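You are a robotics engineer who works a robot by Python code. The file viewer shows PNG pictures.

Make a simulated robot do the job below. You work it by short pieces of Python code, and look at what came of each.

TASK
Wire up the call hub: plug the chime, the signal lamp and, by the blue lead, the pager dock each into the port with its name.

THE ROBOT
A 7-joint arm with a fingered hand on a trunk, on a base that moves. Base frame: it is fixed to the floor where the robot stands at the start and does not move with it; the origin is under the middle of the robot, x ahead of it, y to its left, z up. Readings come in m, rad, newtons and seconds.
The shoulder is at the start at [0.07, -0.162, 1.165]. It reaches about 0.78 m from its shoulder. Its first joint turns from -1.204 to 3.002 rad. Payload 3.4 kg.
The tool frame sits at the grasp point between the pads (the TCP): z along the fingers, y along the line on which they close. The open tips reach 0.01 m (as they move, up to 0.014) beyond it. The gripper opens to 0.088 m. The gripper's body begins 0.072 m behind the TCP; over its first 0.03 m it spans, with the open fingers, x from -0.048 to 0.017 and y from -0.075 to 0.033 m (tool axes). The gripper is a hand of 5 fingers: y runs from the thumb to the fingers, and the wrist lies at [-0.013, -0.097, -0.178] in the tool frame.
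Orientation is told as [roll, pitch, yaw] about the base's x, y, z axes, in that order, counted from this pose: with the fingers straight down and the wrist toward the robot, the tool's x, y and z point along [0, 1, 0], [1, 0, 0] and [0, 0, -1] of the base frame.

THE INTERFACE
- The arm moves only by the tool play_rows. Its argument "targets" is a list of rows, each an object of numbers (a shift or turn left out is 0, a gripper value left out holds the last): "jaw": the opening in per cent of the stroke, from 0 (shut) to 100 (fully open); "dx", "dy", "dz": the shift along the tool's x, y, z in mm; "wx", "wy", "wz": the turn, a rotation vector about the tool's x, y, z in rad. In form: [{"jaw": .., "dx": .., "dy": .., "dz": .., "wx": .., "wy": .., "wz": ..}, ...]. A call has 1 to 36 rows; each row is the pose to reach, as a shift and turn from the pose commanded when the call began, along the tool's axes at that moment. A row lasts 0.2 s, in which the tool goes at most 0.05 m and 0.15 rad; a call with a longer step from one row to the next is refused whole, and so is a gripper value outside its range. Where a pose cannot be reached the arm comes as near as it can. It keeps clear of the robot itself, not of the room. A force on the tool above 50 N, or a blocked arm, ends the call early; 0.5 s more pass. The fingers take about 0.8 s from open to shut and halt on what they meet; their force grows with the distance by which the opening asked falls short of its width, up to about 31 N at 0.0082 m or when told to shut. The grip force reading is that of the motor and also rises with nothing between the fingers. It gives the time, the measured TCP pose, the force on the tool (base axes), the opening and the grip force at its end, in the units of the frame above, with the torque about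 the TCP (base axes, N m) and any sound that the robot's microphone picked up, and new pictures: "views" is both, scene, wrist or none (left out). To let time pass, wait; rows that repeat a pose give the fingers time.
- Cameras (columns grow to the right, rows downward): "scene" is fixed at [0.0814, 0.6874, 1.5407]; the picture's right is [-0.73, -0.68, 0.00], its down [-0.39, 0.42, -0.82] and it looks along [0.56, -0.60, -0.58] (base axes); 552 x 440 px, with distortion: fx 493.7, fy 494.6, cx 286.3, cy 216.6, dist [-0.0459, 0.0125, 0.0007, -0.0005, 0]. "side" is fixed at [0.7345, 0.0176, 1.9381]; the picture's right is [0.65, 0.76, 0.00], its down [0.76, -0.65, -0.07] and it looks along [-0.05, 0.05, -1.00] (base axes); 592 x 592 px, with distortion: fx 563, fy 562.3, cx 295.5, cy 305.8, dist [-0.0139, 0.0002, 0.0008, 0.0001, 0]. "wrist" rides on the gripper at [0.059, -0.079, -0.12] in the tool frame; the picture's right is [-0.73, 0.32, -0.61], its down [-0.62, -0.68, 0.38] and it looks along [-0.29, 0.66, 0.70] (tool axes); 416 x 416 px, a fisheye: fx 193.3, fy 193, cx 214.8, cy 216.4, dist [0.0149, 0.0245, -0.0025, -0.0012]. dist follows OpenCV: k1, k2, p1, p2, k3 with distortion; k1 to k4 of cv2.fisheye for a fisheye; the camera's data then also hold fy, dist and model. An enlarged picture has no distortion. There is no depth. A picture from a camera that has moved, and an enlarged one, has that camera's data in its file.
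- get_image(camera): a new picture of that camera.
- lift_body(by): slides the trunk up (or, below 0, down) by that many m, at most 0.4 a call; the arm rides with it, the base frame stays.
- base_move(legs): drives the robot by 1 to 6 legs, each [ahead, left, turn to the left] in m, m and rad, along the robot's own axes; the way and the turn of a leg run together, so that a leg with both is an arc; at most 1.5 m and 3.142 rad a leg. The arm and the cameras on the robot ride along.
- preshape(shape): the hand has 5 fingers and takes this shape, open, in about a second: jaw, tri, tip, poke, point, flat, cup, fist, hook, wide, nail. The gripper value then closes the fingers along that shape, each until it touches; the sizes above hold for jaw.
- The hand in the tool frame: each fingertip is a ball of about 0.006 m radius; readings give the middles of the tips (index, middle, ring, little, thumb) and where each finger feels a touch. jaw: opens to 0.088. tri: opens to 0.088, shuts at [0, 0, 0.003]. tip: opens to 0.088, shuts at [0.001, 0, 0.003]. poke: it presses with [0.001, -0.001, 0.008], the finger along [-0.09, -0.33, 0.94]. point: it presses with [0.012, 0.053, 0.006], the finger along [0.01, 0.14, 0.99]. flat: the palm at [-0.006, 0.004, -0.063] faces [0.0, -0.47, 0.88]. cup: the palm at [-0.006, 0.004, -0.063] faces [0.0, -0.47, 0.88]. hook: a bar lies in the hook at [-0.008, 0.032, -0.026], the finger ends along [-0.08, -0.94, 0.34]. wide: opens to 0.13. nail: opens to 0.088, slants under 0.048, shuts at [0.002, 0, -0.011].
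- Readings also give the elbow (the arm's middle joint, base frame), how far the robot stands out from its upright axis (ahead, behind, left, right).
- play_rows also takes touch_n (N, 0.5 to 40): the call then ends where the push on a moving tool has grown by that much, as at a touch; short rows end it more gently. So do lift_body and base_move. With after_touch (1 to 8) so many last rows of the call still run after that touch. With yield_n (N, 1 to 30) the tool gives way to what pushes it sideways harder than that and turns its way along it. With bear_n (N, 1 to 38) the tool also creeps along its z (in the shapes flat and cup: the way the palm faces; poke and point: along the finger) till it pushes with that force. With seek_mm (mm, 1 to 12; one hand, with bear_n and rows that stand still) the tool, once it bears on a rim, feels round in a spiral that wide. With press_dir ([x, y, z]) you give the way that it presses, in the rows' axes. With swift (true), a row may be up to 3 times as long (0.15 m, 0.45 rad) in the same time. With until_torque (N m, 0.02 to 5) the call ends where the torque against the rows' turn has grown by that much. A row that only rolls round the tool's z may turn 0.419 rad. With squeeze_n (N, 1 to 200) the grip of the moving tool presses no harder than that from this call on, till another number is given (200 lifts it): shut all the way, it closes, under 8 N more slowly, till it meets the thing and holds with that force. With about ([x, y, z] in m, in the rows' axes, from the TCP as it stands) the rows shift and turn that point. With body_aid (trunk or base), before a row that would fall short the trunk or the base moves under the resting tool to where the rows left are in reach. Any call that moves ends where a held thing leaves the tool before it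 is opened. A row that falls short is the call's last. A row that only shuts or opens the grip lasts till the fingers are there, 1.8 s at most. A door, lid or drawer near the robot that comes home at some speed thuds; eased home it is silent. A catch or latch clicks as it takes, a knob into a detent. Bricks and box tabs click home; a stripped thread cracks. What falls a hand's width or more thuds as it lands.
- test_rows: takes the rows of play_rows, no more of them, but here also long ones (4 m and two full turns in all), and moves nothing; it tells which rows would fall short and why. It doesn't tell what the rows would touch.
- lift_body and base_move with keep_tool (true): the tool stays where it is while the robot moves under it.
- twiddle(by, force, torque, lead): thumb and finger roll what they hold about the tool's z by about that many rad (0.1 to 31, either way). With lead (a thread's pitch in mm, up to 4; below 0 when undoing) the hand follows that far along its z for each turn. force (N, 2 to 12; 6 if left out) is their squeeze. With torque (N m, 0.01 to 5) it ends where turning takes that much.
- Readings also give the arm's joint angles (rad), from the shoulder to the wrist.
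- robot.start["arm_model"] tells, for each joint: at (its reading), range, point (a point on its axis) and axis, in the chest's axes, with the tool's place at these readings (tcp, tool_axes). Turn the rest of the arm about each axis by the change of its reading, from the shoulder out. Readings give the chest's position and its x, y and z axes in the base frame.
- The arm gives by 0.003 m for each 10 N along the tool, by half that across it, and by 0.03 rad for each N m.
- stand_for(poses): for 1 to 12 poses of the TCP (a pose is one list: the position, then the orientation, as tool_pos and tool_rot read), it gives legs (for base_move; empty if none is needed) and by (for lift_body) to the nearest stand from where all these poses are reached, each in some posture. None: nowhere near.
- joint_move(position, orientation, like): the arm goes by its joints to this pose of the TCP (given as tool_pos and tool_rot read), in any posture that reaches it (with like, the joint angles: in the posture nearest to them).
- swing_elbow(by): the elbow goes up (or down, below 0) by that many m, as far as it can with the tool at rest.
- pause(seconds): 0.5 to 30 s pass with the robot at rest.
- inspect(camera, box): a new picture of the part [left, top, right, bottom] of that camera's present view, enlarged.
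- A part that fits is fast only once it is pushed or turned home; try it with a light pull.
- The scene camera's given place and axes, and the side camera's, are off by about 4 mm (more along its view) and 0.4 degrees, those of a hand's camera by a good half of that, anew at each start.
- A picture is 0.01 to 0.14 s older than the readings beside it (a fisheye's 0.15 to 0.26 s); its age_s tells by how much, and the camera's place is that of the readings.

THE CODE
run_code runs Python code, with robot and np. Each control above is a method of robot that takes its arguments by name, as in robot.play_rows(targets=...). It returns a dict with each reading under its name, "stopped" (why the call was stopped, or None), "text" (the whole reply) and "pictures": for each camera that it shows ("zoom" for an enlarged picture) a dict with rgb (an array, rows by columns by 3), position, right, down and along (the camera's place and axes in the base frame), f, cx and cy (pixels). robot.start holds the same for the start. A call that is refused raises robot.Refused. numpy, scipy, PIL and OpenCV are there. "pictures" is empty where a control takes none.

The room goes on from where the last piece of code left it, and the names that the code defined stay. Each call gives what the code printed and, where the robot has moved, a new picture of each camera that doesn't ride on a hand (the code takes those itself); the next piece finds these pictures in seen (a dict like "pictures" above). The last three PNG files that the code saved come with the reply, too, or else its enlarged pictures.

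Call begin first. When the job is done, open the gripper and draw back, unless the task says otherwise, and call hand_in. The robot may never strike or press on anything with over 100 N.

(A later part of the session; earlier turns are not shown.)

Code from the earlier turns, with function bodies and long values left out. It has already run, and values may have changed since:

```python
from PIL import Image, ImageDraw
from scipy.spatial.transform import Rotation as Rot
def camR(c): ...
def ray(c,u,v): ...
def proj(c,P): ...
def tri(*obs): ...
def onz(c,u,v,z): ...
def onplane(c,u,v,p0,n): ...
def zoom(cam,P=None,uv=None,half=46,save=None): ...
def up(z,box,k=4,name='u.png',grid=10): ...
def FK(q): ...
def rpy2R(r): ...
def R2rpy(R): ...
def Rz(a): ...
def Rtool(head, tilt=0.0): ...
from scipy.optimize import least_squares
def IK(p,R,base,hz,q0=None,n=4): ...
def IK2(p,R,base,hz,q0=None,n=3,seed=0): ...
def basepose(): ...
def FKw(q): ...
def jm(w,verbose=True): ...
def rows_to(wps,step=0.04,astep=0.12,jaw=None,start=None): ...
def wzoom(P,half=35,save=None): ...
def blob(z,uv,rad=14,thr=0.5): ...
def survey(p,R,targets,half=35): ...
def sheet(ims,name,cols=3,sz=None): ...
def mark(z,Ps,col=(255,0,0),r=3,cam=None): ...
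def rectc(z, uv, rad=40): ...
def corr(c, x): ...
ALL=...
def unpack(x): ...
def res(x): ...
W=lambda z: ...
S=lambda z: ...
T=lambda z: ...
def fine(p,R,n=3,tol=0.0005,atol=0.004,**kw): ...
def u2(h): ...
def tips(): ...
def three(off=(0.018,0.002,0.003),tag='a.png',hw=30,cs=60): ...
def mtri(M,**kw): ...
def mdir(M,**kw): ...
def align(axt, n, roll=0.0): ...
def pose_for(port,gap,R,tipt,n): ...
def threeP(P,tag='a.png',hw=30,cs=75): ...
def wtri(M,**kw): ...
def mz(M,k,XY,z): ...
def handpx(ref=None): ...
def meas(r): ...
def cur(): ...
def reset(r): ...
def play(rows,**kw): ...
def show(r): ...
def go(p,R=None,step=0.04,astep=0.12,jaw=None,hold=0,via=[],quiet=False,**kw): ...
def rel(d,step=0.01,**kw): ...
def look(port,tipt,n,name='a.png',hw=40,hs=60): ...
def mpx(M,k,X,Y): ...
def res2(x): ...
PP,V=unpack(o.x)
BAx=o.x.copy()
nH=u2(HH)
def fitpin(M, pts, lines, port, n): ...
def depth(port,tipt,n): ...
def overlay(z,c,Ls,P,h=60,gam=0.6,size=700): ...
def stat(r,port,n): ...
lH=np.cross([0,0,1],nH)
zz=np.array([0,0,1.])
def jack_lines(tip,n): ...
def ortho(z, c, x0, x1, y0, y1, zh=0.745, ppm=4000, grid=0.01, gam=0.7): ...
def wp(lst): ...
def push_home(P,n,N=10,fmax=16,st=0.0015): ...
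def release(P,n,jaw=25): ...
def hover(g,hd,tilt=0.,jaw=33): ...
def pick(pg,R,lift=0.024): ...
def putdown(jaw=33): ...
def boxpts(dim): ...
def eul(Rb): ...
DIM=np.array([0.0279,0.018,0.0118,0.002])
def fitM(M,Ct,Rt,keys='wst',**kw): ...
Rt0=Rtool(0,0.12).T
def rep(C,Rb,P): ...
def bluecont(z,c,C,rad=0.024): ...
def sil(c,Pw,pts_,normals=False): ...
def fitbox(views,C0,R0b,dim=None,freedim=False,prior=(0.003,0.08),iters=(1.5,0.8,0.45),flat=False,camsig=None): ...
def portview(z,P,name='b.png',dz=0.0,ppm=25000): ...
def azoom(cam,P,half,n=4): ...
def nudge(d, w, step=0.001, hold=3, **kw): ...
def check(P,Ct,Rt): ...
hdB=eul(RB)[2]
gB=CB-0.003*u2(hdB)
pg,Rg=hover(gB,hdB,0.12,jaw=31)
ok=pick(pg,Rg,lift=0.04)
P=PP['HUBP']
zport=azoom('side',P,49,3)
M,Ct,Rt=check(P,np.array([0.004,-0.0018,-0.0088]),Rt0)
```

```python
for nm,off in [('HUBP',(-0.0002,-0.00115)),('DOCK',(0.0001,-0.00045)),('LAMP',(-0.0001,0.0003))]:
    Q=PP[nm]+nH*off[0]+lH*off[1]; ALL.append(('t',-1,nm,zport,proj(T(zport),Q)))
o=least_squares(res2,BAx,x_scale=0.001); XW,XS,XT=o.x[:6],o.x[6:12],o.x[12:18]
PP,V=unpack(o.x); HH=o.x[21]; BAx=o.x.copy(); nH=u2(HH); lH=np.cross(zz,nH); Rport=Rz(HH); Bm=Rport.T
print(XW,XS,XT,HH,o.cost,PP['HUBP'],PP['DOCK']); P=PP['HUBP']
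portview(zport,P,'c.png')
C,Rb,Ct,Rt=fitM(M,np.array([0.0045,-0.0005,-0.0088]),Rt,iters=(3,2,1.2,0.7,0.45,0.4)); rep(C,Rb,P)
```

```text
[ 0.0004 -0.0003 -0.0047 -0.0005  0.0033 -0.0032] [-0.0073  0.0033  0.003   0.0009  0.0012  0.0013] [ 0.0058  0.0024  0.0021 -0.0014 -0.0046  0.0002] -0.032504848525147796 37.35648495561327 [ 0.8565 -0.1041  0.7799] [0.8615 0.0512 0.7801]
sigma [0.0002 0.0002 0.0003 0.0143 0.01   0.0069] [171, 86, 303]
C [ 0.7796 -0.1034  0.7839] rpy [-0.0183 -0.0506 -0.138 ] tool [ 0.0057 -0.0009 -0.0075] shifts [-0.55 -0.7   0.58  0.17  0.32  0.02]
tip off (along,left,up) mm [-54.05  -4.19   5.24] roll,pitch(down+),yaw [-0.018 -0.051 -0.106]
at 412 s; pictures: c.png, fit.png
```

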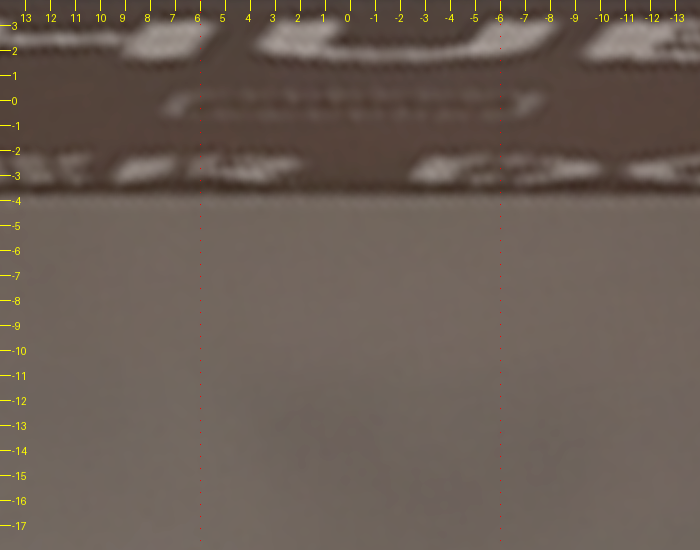

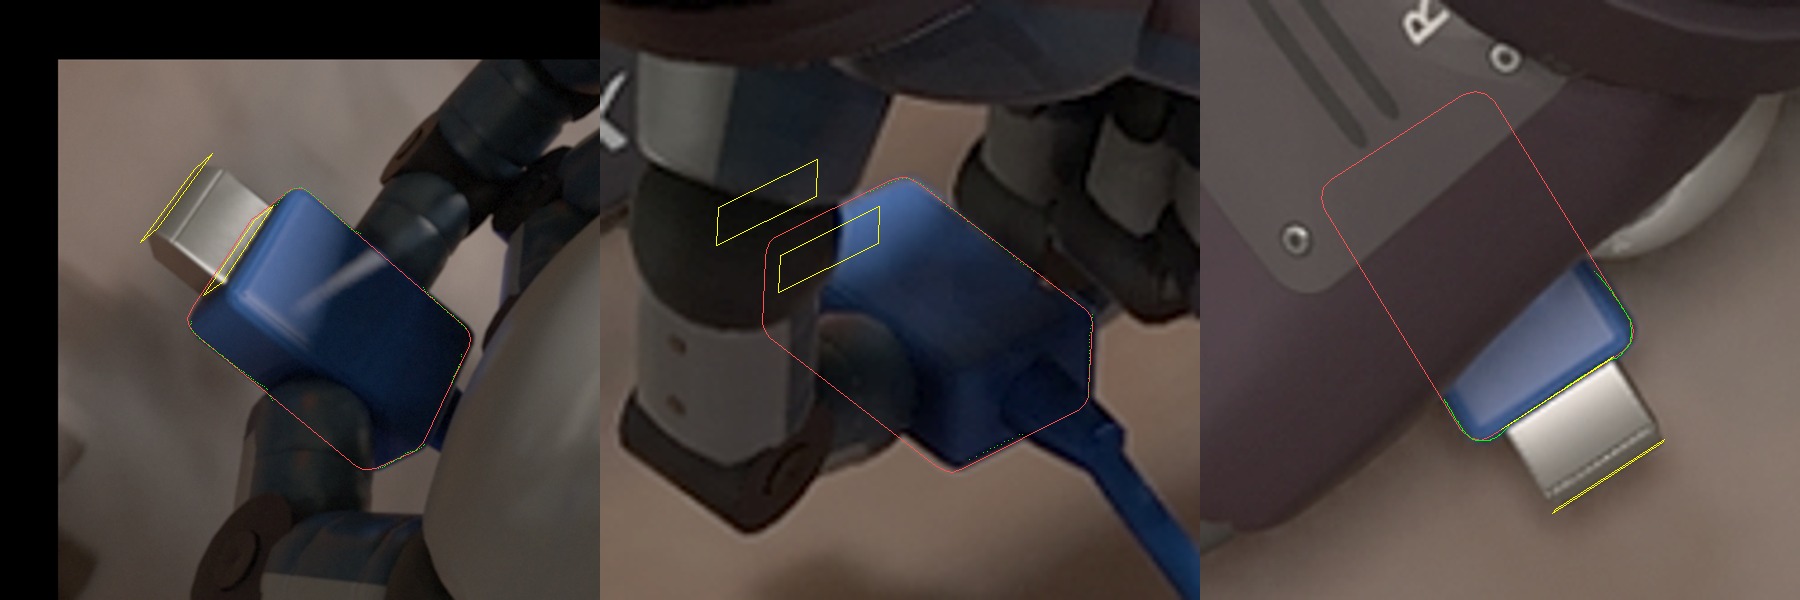

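```python
tipt=Ct+Rt@[0.023,0,0]; Ri=Rport@Rt.T; print(R2rpy(Ri))
go(pose_for(P,0.03,Ri,tipt,nH),Ri,step=0.006,astep=0.03,quiet=True)
r=go(pose_for(P,0.010,Ri,tipt,nH),Ri,step=0.004,hold=3); print(r['joint angles'],r['elbow'])
def check(P,Ct,Rt,iters=(2.2,1.5,0.9,0.5,0.4)):
    p,R=cur(); Cg=p+R@Ct
    M={'tool':(p,R),'w':wzoom(Cg+nH*0.004,half=40),'s':azoom('scene',Cg,46),'t':azoom('side',Cg+nH*0.02,49,2)}
    C,Rb,Ct,Rt=fitM(M,Ct,Rt,iters=iters); rep(C,Rb,P); portview(M['t'],P)
    return M,Ct,Rt
M,Ct2,Rt2=check(P,Ct,Rt)
```

```text
[ 0.0705  0.0243 -1.5179]
t 414.8 stop: None est [ 0.8192 -0.1033  0.7728] pos [0.8202, -0.1023, 0.774] rot [0.07, 0.022, -1.513] F [0.18, 0.3, -0.15] M [0.0, -0.01, -0.03] open 0.0122 grip 10.0 touch [[0.0007, 0.0085, -0.0077], None, None, None, [0.0015, -0.0096, -0.0097]]
[1.967, 1.408, 2.449, 1.243, -0.995, 0.358, -0.799] [0.6731, 0.0759, 1.1712]
sigma [0.0002 0.0003 0.0004 0.0178 0.0119 0.009 ] [150, 59, 125]
C [ 0.8239 -0.1015  0.7811] rpy [ 0.1579 -0.0265  0.0546] tool [ 0.0054 -0.0018 -0.0079] shifts [-0.82 -0.59  0.34  0.28 -0.09  0.16]
tip off (along,left,up) mm [-9.8   3.58  1.86] roll,pitch(down+),yaw [ 0.158 -0.027  0.087]
at 415 s; pictures: scene, side, fit.png, b.png
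```

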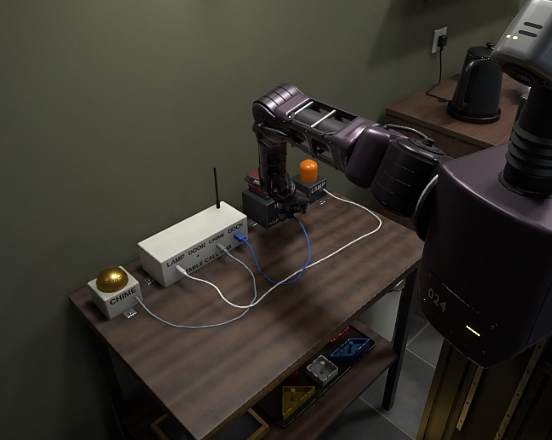

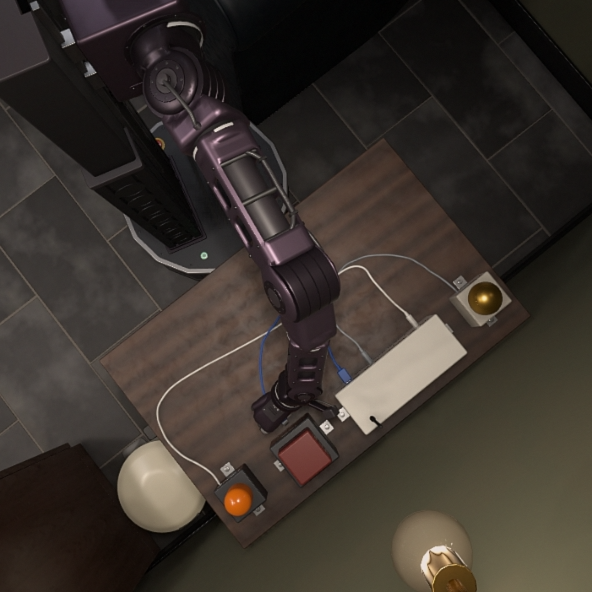

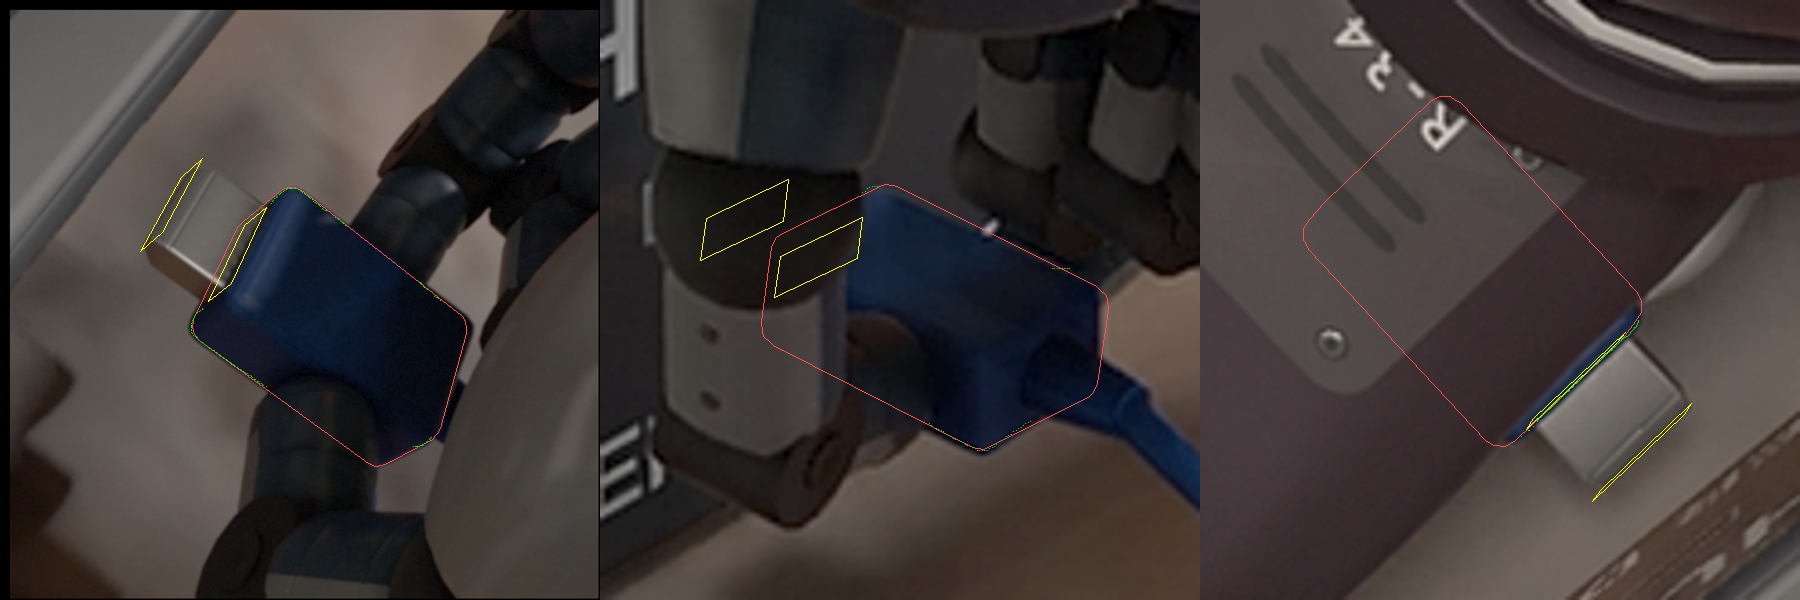

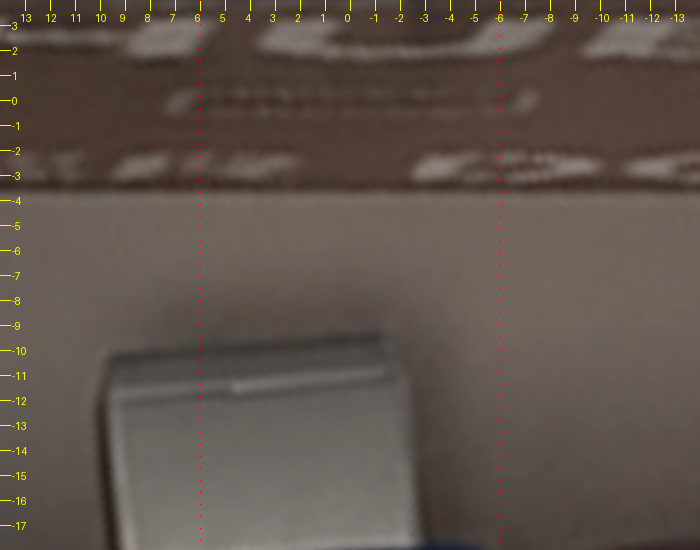

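```python
tipt=Ct2+Rt2@[0.023,0,0]
r=nudge([1,-3.7,-1.2],[-0.05,0.02,-0.08],step=0.002)
M,Ct3,Rt3=check(P,Ct2,Rt2)
p,R=cur(); C=p+R@Ct3; Rb=R@Rt3
def enh(z,c,C,h,size=800,lo=0,hi=90):
    u,v=proj(c,C); bx=np.array([int(u)-h,int(v)-h,int(u)+h,int(v)+h])
    g=np.clip((z['rgb'].astype(float)-lo)/(hi-lo),0,1)**0.7*255
    return Image.fromarray(g.astype(np.uint8)).crop(tuple(bx)).resize((size,size),Image.LANCZOS),bx,size/(2*h)
zs8=azoom('scene',C,46,8)
im1,bx1,k1=enh(zs8,S(zs8),C,50); im2,bx2,k2=enh(M['w'],W(M['w']),C+nH*0.004,150)
sheet([im1,im2],'c.png',cols=2)
```

```text
t 416.5 stop: None est [ 0.8192 -0.1058  0.7723] pos [0.8184, -0.1068, 0.7724] rot [0.05, -0.025, -1.595] F [-0.09, 0.03, -0.04] M [0.02, 0.03, 0.02] open 0.0122 grip 9.7 touch [[-0.0005, 0.0081, -0.0083], None, None, None, [0.001, -0.0098, -0.0084]]
sigma [0.0004 0.0003 0.0003 0.0175 0.0187 0.0145] [175, 84, 0]
C [ 0.8245 -0.1062  0.7789] rpy [ 0.0942  0.0534 -0.035 ] tool [ 0.0056  0.0004 -0.0063] shifts [-0.17 -1.31  0.16  0.35  0.    0.  ]
tip off (along,left,up) mm [-9.01 -3.2  -2.15] roll,pitch(down+),yaw [ 0.094  0.053 -0.003]
at 417 s; pictures: scene, side, fit.png, b.png, c.png
```

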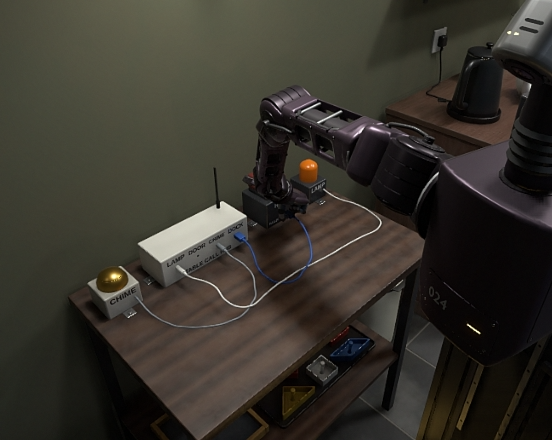

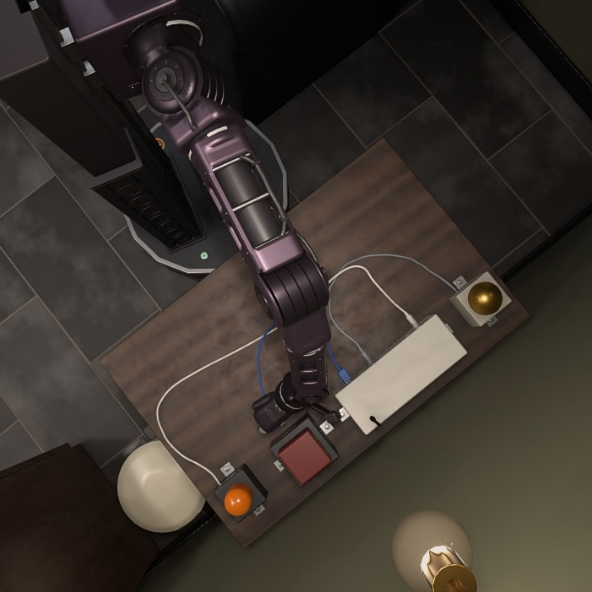

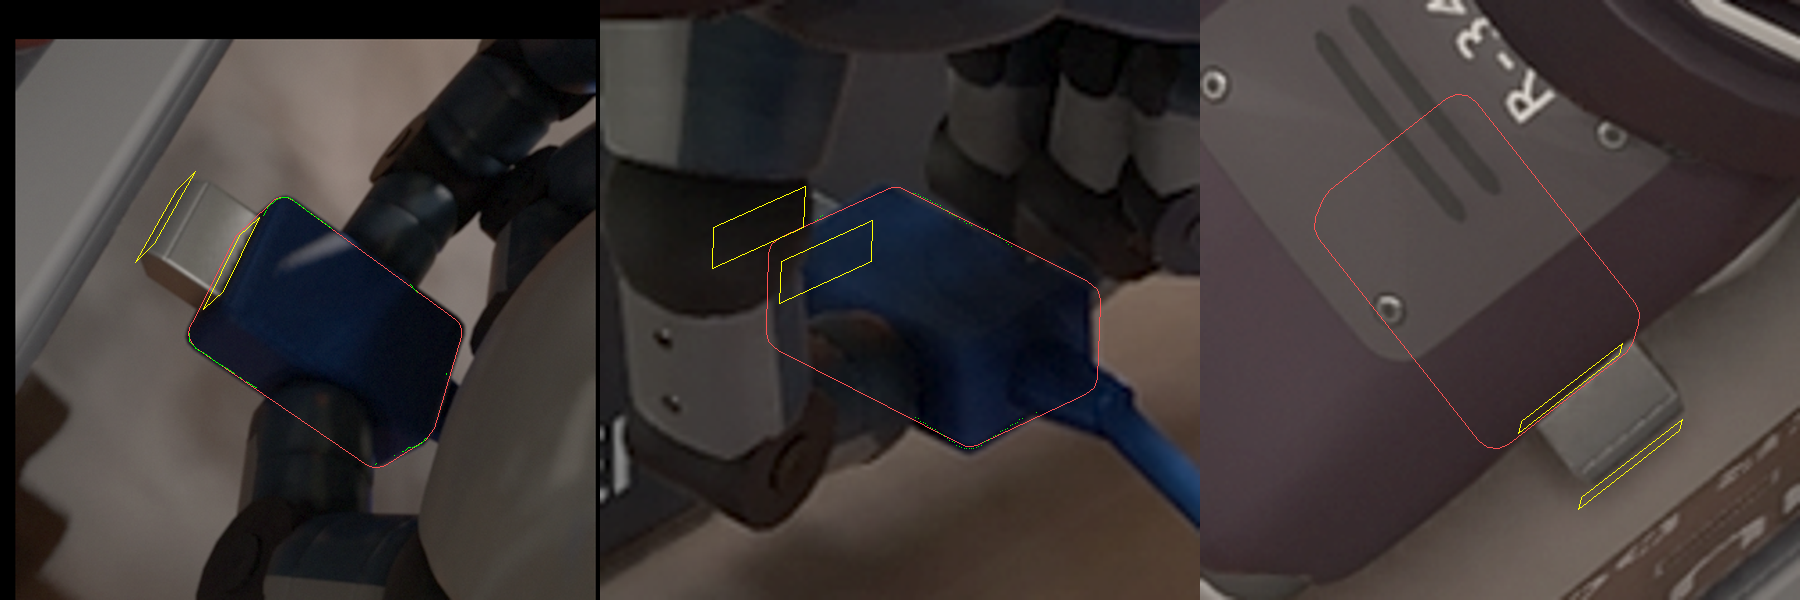

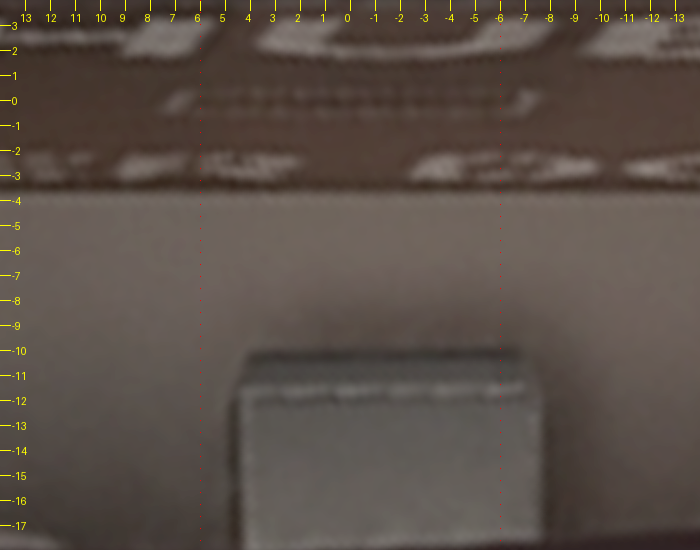

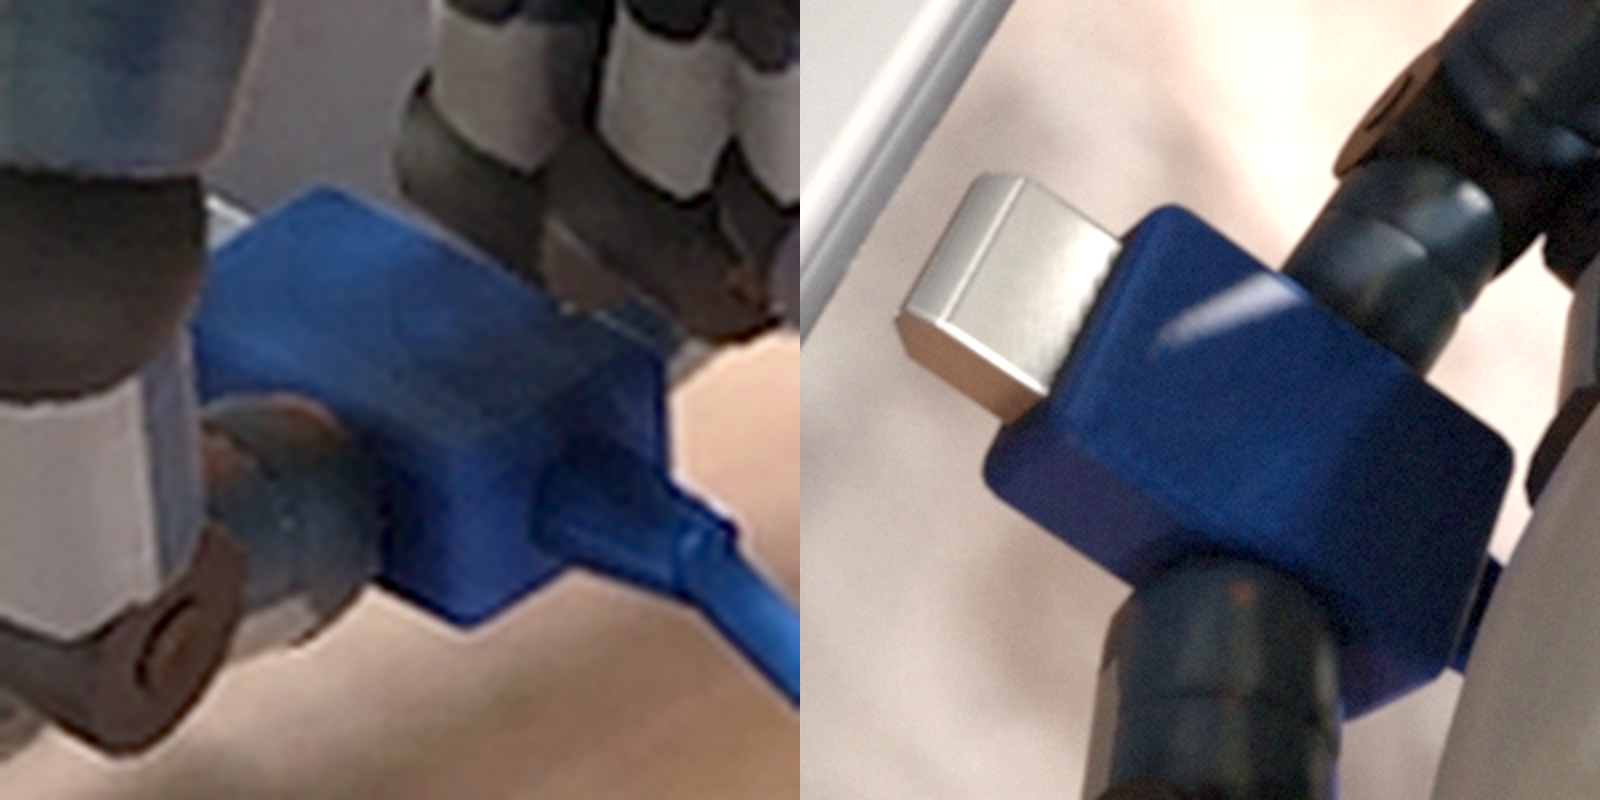

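```python
def manfit(views,corners,C0,R0b):
    # views: (cam, outline pixels); corners: (view index or cam, pixel, (x sign unused, y sign)) of the tongue's bevel line
    cams=[v[0] for v in views]
    def f(x):
        Rb=Rot.from_rotvec(x[3:6]).as_matrix()@R0b; C=C0+x[:3]; d=DIM+x[6:10]; Pw=boxpts(d)@Rb.T+C; out=[]
        for j,(c,p_,sg) in enumerate(views):
            sc=np.dot(C0-c['position'],c['along'])/c['f']; sh=x[12+2*j:14+2*j]/sc
            if len(p_): out+=list(sil(c,Pw,np.array(p_)+sh)[0]*sc*1000/sg)
            for jj,uv,sy in corners:
                if jj==j: out+=list((proj(c,C+Rb@[0.014+0.0073+x[10],sy*0.0058,0.00225+x[11]])-np.array(uv)-sh)*sc*1000/0.2)
        return np.r_[out,x[:3]/0.004,x[3:6]/0.15,x[6:10]/0.0003,x[10:12]/0.0004,x[12:]/np.repeat([0.0007,0.0003,0.0002],2)]
    oo=least_squares(f,np.zeros(18),x_scale=np.r_[[1e-3]*3,[0.03]*3,[1e-3]*12]); x=oo.x
    print('cost',oo.cost,'sigma',np.sqrt(np.diag(np.linalg.inv(oo.jac.T@oo.jac)))[:6].round(4),'rest',(x[6:]*1000).round(2))
    return C0+x[:3],Rot.from_rotvec(x[3:6]).as_matrix()@R0b
cs=lambda L:[((a+0.5)/k1-0.5+bx1[0],(b_+0.5)/k1-0.5+bx1[1]) for a,b_ in L]
cw=lambda L:[((a-800+0.5)/k2-0.5+bx2[0],(b_+0.5)/k2-0.5+bx2[1]) for a,b_ in L]
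ct=lambda al,lf:proj(T(M['t']),P+nH*al/1000+lH*lf/1000)
ps=cs([(230,243),(260,222),(295,198),(370,208),(450,252),(540,300),(667,400),(668,440),(669,470),(490,616),(520,598),(560,574),(385,588),(415,605),(445,621)])
pw=cw([(1200,215),(1240,243),(1280,272),(1430,378),(1470,406),(1495,425),(1510,480),(1503,520),(1496,550),(1440,672),(1400,693),(1355,717),(1000,497),(1060,538),(1125,582),(990,447),(998,432),(1150,210),(1135,225)])
Cm,Rm=manfit([(W(M['w']),pw,0.15),(S(zs8),ps,0.2),(T(M['t']),[],0.2)],[(0,cw([(943,316)])[0],1),(0,cw([(1023,180)])[0],-1),(2,ct(-11.6,4.2),1),(2,ct(-11.5,-7.4),-1)],C,Rport)
rep(Cm,Rm,P)
```

```text
cost 15.124162892510576 sigma [0.0002 0.0002 0.0004 0.0204 0.0086 0.0066] rest [ 0.   -0.22  0.2   0.07 -0.34 -0.15  0.22  0.07  0.14  0.04  0.09  0.05]
tip off (along,left,up) mm [-9.6  -1.36 -1.41] roll,pitch(down+),yaw [0.034 0.07  0.006]
at 417 s; pictures: none, as the robot has not moved
```

```python
p,R=cur(); Ct3=R.T@(Cm-p); Rt3=R.T@Rm; tipt=Ct3+Rt3@[0.023,0,0]
r=nudge([5,1.4,1.5],[-0.035,-0.06,-0.005],step=0.002)
def check2(P,Ct,Rt):
    global bx1,k1,bx2,k2,zs8
    p,R=cur(); C=p+R@Ct
    zs8=azoom('scene',C,46,6)
    M={'tool':(p,R),'w':wzoom(C+nH*0.004,half=40),'s':zs8,'t':azoom('side',C+nH*0.02,49,3)}
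    im1,bx1,k1=enh(zs8,S(zs8),C,50); im2,bx2,k2=enh(M['w'],W(M['w']),C+nH*0.004,150)
    sheet([im1,im2],'c.png',cols=2); portview(M['t'],P); return M
M=check2(P,Ct3,Rt3)
```

```text
t 418.0 stop: None est [ 0.8244 -0.1048  0.7721] pos [0.824, -0.105, 0.7718] rot [0.11, -0.059, -1.601] F [-0.29, 0.12, -0.25] M [0.01, -0.01, 0.03] open 0.0122 grip 10.1 touch [[-0.0004, 0.0083, -0.0084], None, None, None, [0.0005, -0.0097, -0.0095]]
at 418 s; pictures: scene, side, c.png, b.png
```

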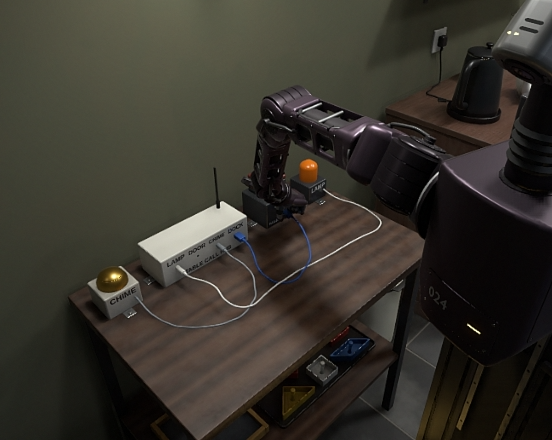

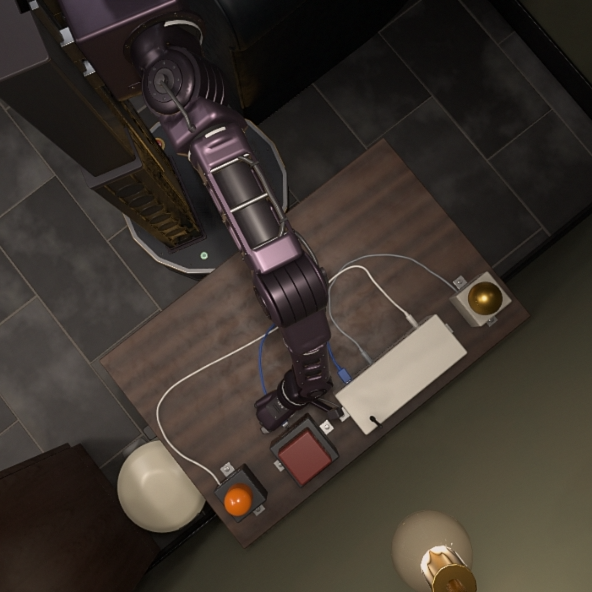

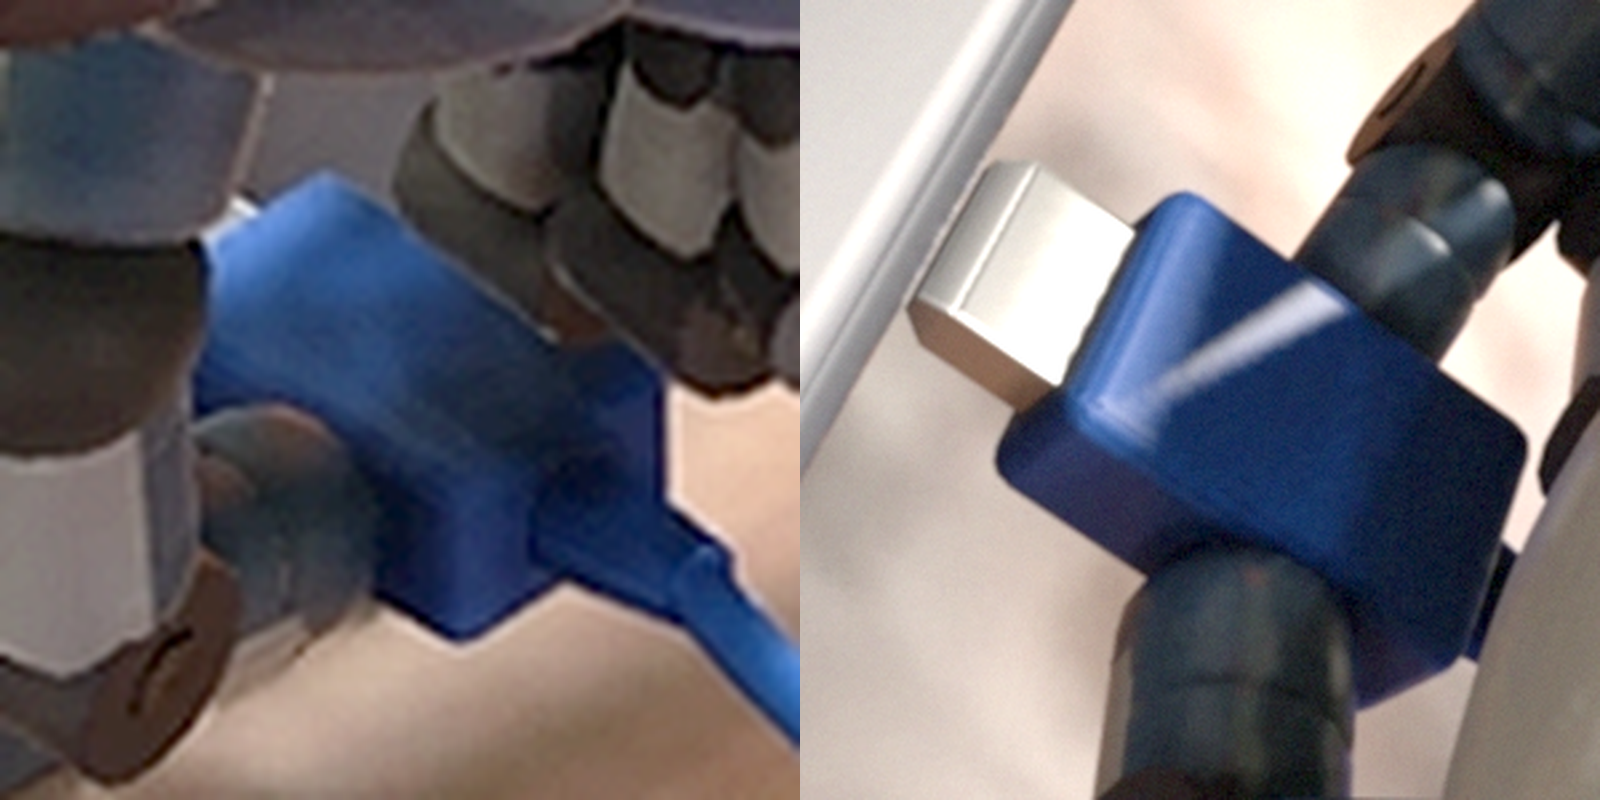

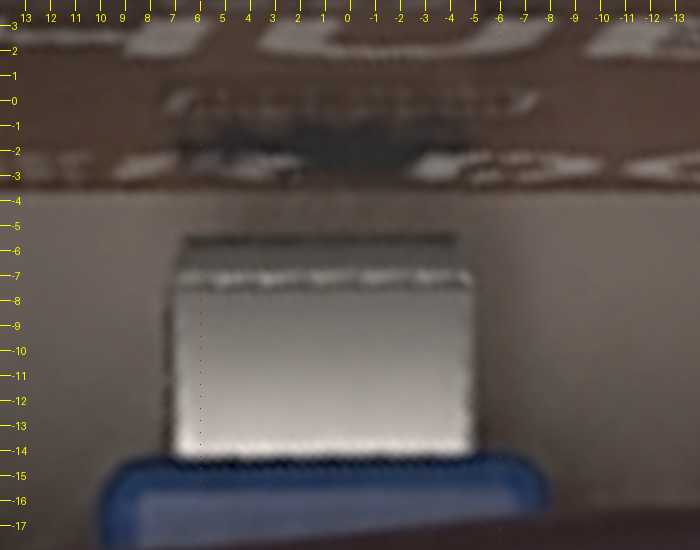

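```python
ps=cs([(230,229),(262,207),(300,181),(355,184),(385,203),(667,420),(668,455),(668,490),(485,632),(520,610),(552,590),(385,604),(415,622),(440,635)])
pw=cw([(1215,203),(1255,232),(1292,259),(1445,367),(1480,392),(1508,412),(1525,470),(1517,505),(1508,535),(1452,663),(1410,685),(1368,707),(1015,488),(1075,529),(1138,572),(1003,440),(1011,423),(1163,198),(1148,214)])
p,R=cur()
Cm,Rm=manfit([(W(M['w']),pw,0.15),(S(zs8),ps,0.2),(T(M['t']),[],0.2)],[(0,cw([(958,308)])[0],1),(0,cw([(1036,167)])[0],-1),(2,ct(-7.1,6.8),1),(2,ct(-7.1,-4.8),-1)],p+R@Ct3,Rport)
rep(Cm,Rm,P)
C,Rb,_,_=fitM(M,Ct3,Rt3,iters=(2,1.2,0.7,0.45)); rep(C,Rb,P)
```

```text
cost 5.247519904865045 sigma [0.0002 0.0002 0.0004 0.0208 0.0093 0.0066] rest [ 0.06 -0.12  0.41 -0.12 -0.17 -0.11 -0.32  0.24  0.22 -0.07  0.07  0.01]
tip off (along,left,up) mm [-5.49  1.39  1.24] roll,pitch(down+),yaw [-0.019  0.006  0.002]
sigma [0.0002 0.0002 0.0003 0.0141 0.0074 0.0061] [153, 73, 199]
C [ 0.8283 -0.1021  0.7809] rpy [ 0.0231 -0.0388 -0.0221] tool [ 0.0047 -0.0023 -0.0085] shifts [-0.33  0.03  0.63  0.2   0.31  0.28]
tip off (along,left,up) mm [-5.35  1.36  1.88] roll,pitch(down+),yaw [ 0.023 -0.039  0.01 ]
at 418 s; pictures: fit.png
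```

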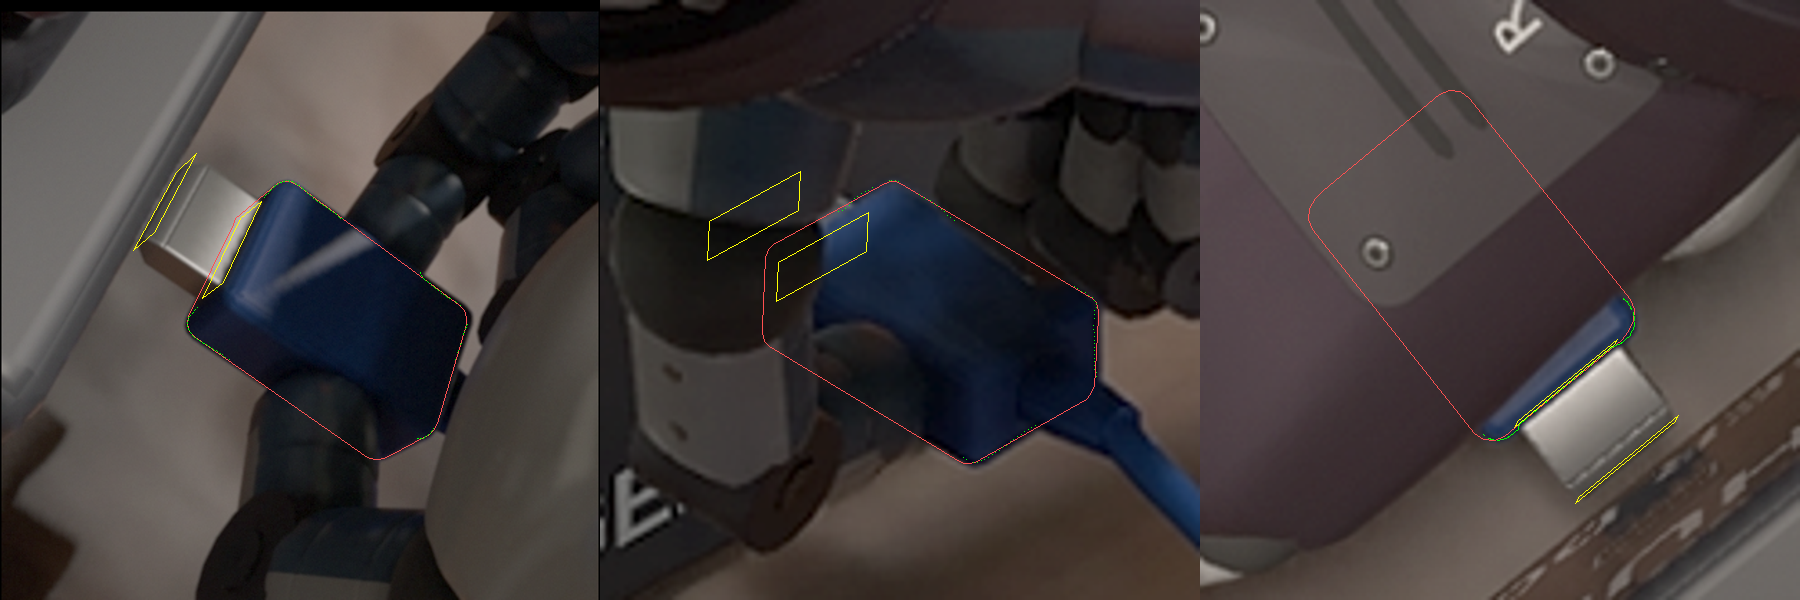

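```python
p,R=cur(); Ct3=R.T@(Cm-p); Rt3=R.T@Rm; tipt=Ct3+Rt3@[0.023,0,0]
r=nudge([3,-1.1,-0.9],[0,0,0],step=0.001)
M,Ct4,Rt4=check(P,Ct3,Rt3,iters=(1.5,0.9,0.5,0.4))
```

```text
t 419.5 stop: None est [ 0.8274 -0.1059  0.7713] pos [0.8275, -0.1056, 0.7714] rot [0.108, -0.059, -1.6] F [0.29, -0.21, 0.35] M [0.03, -0.02, 0.0] open 0.0122 grip 10.1 touch [[0.0014, 0.0073, -0.008], None, None, None, [0.0003, -0.0103, -0.0087]]
sigma [0.0002 0.0002 0.0003 0.0128 0.0092 0.008 ] [161, 66, 171]
C [ 0.8318 -0.1025  0.781 ] rpy [ 0.1143 -0.0485 -0.0176] tool [ 0.0053 -0.0029 -0.0094] shifts [-0.09 -0.01  0.28  0.01  0.2   0.08]
tip off (along,left,up) mm [-1.83  1.13  2.27] roll,pitch(down+),yaw [ 0.114 -0.048  0.015]
at 420 s; pictures: scene, side, fit.png, b.png
```

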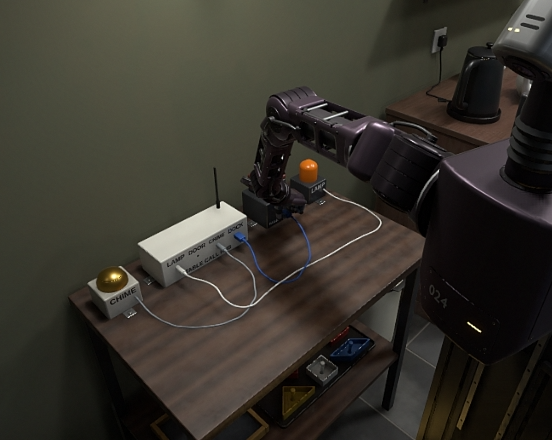

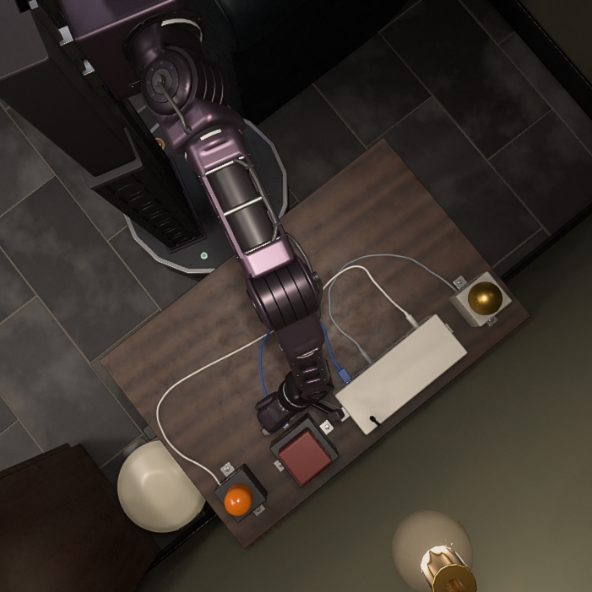

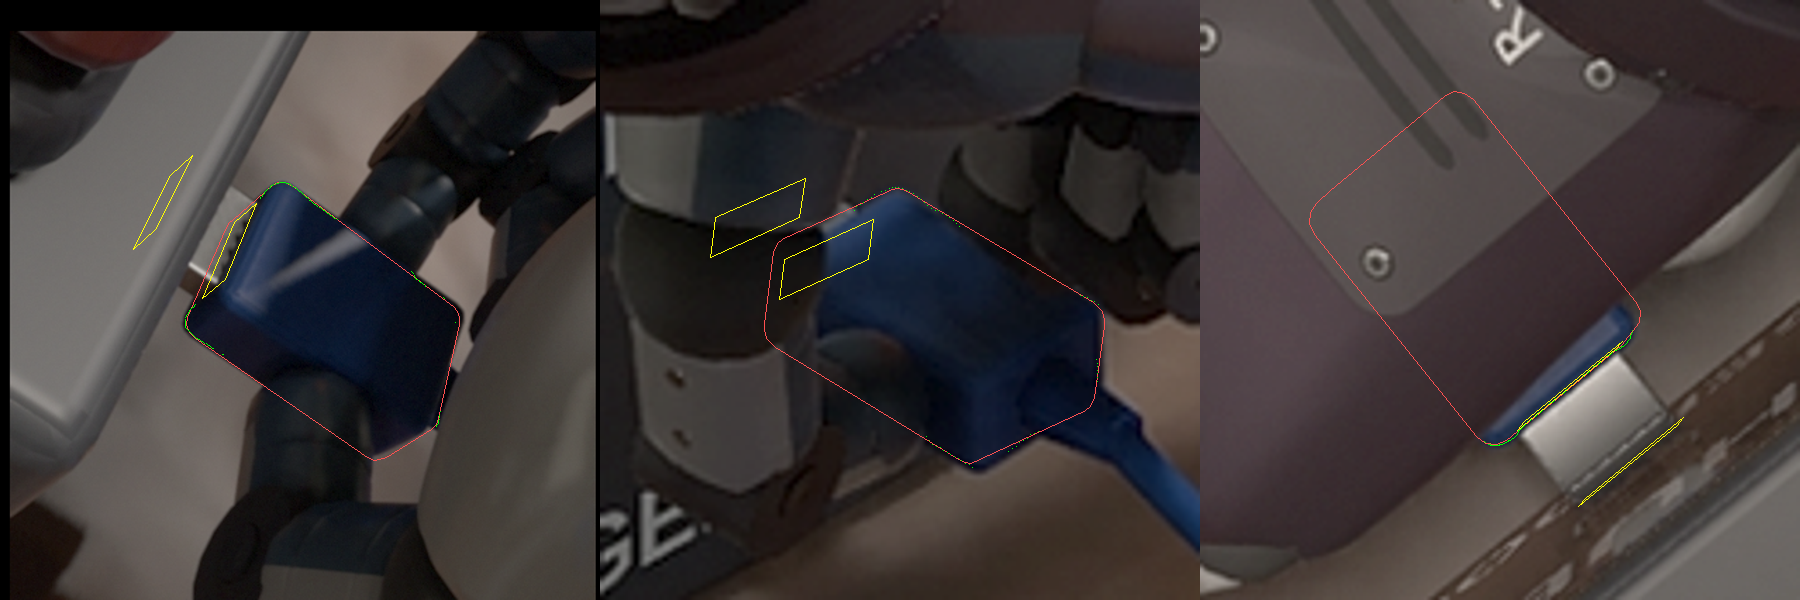

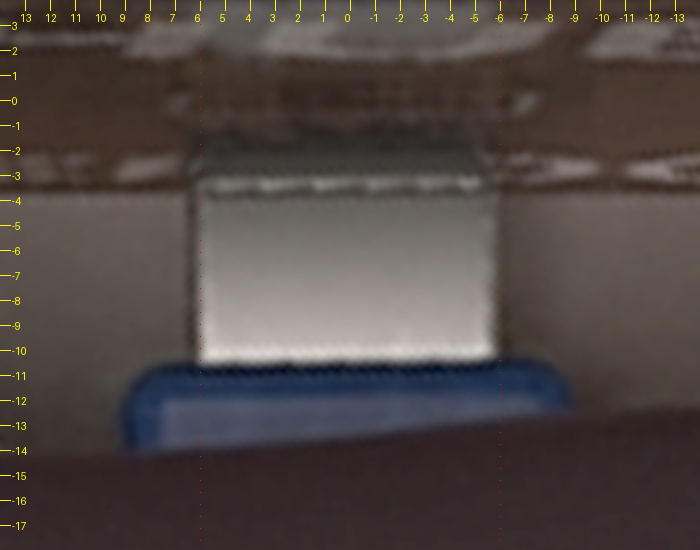

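```python
r=nudge([1.0,-0.3,-0.4],[0,0,0],quiet=True); stat(r,P,nH)
for k in range(4):
    r=rel(nH*0.0011,step=0.001,hold=2,quiet=True); stat(r,P,nH)
    if r['stopped'] or abs(r['mean force'][0])>4.0: break
M=check2(P,Ct3,Rt3)
```

```text
[-1.6 -0.  -0.1] F [0.18, -0.15, 0.24] M [-0.02, 0.02, 0.0] 0.0122 10.0 touch [[0.0008, 0.0084, -0.008], [0.0009, -0.0093, -0.0084]] None []
[-0.7  0.  -0.2] F [-0.53, 0.04, -0.25] M [-0.02, 0.0, -0.01] 0.0122 9.5 touch [[0.0002, 0.0073, -0.0081], [0.0013, -0.0098, -0.0086]] None []
[ 0.3 -0.   0.3] F [-1.31, -0.36, -0.36] M [0.01, -0.04, -0.01] 0.0122 10.3 touch [[0.0, 0.0078, -0.0078], [-0.0005, -0.0104, -0.0091]] None []
[1.8 0.3 0.4] F [-2.25, -0.67, -0.44] M [0.01, -0.02, 0.01] 0.0122 9.7 touch [[0.0019, 0.0082, -0.0084], [-0.0001, -0.0107, -0.0102]] None []
[2.6 0.5 0.5] F [-3.14, -0.2, -0.43] M [0.02, -0.04, 0.02] 0.0126 10.0 touch [[0.0022, 0.0077, -0.0096], [-0.0004, -0.01, -0.0103]] None []
at 424 s; pictures: scene, side, c.png, b.png
```

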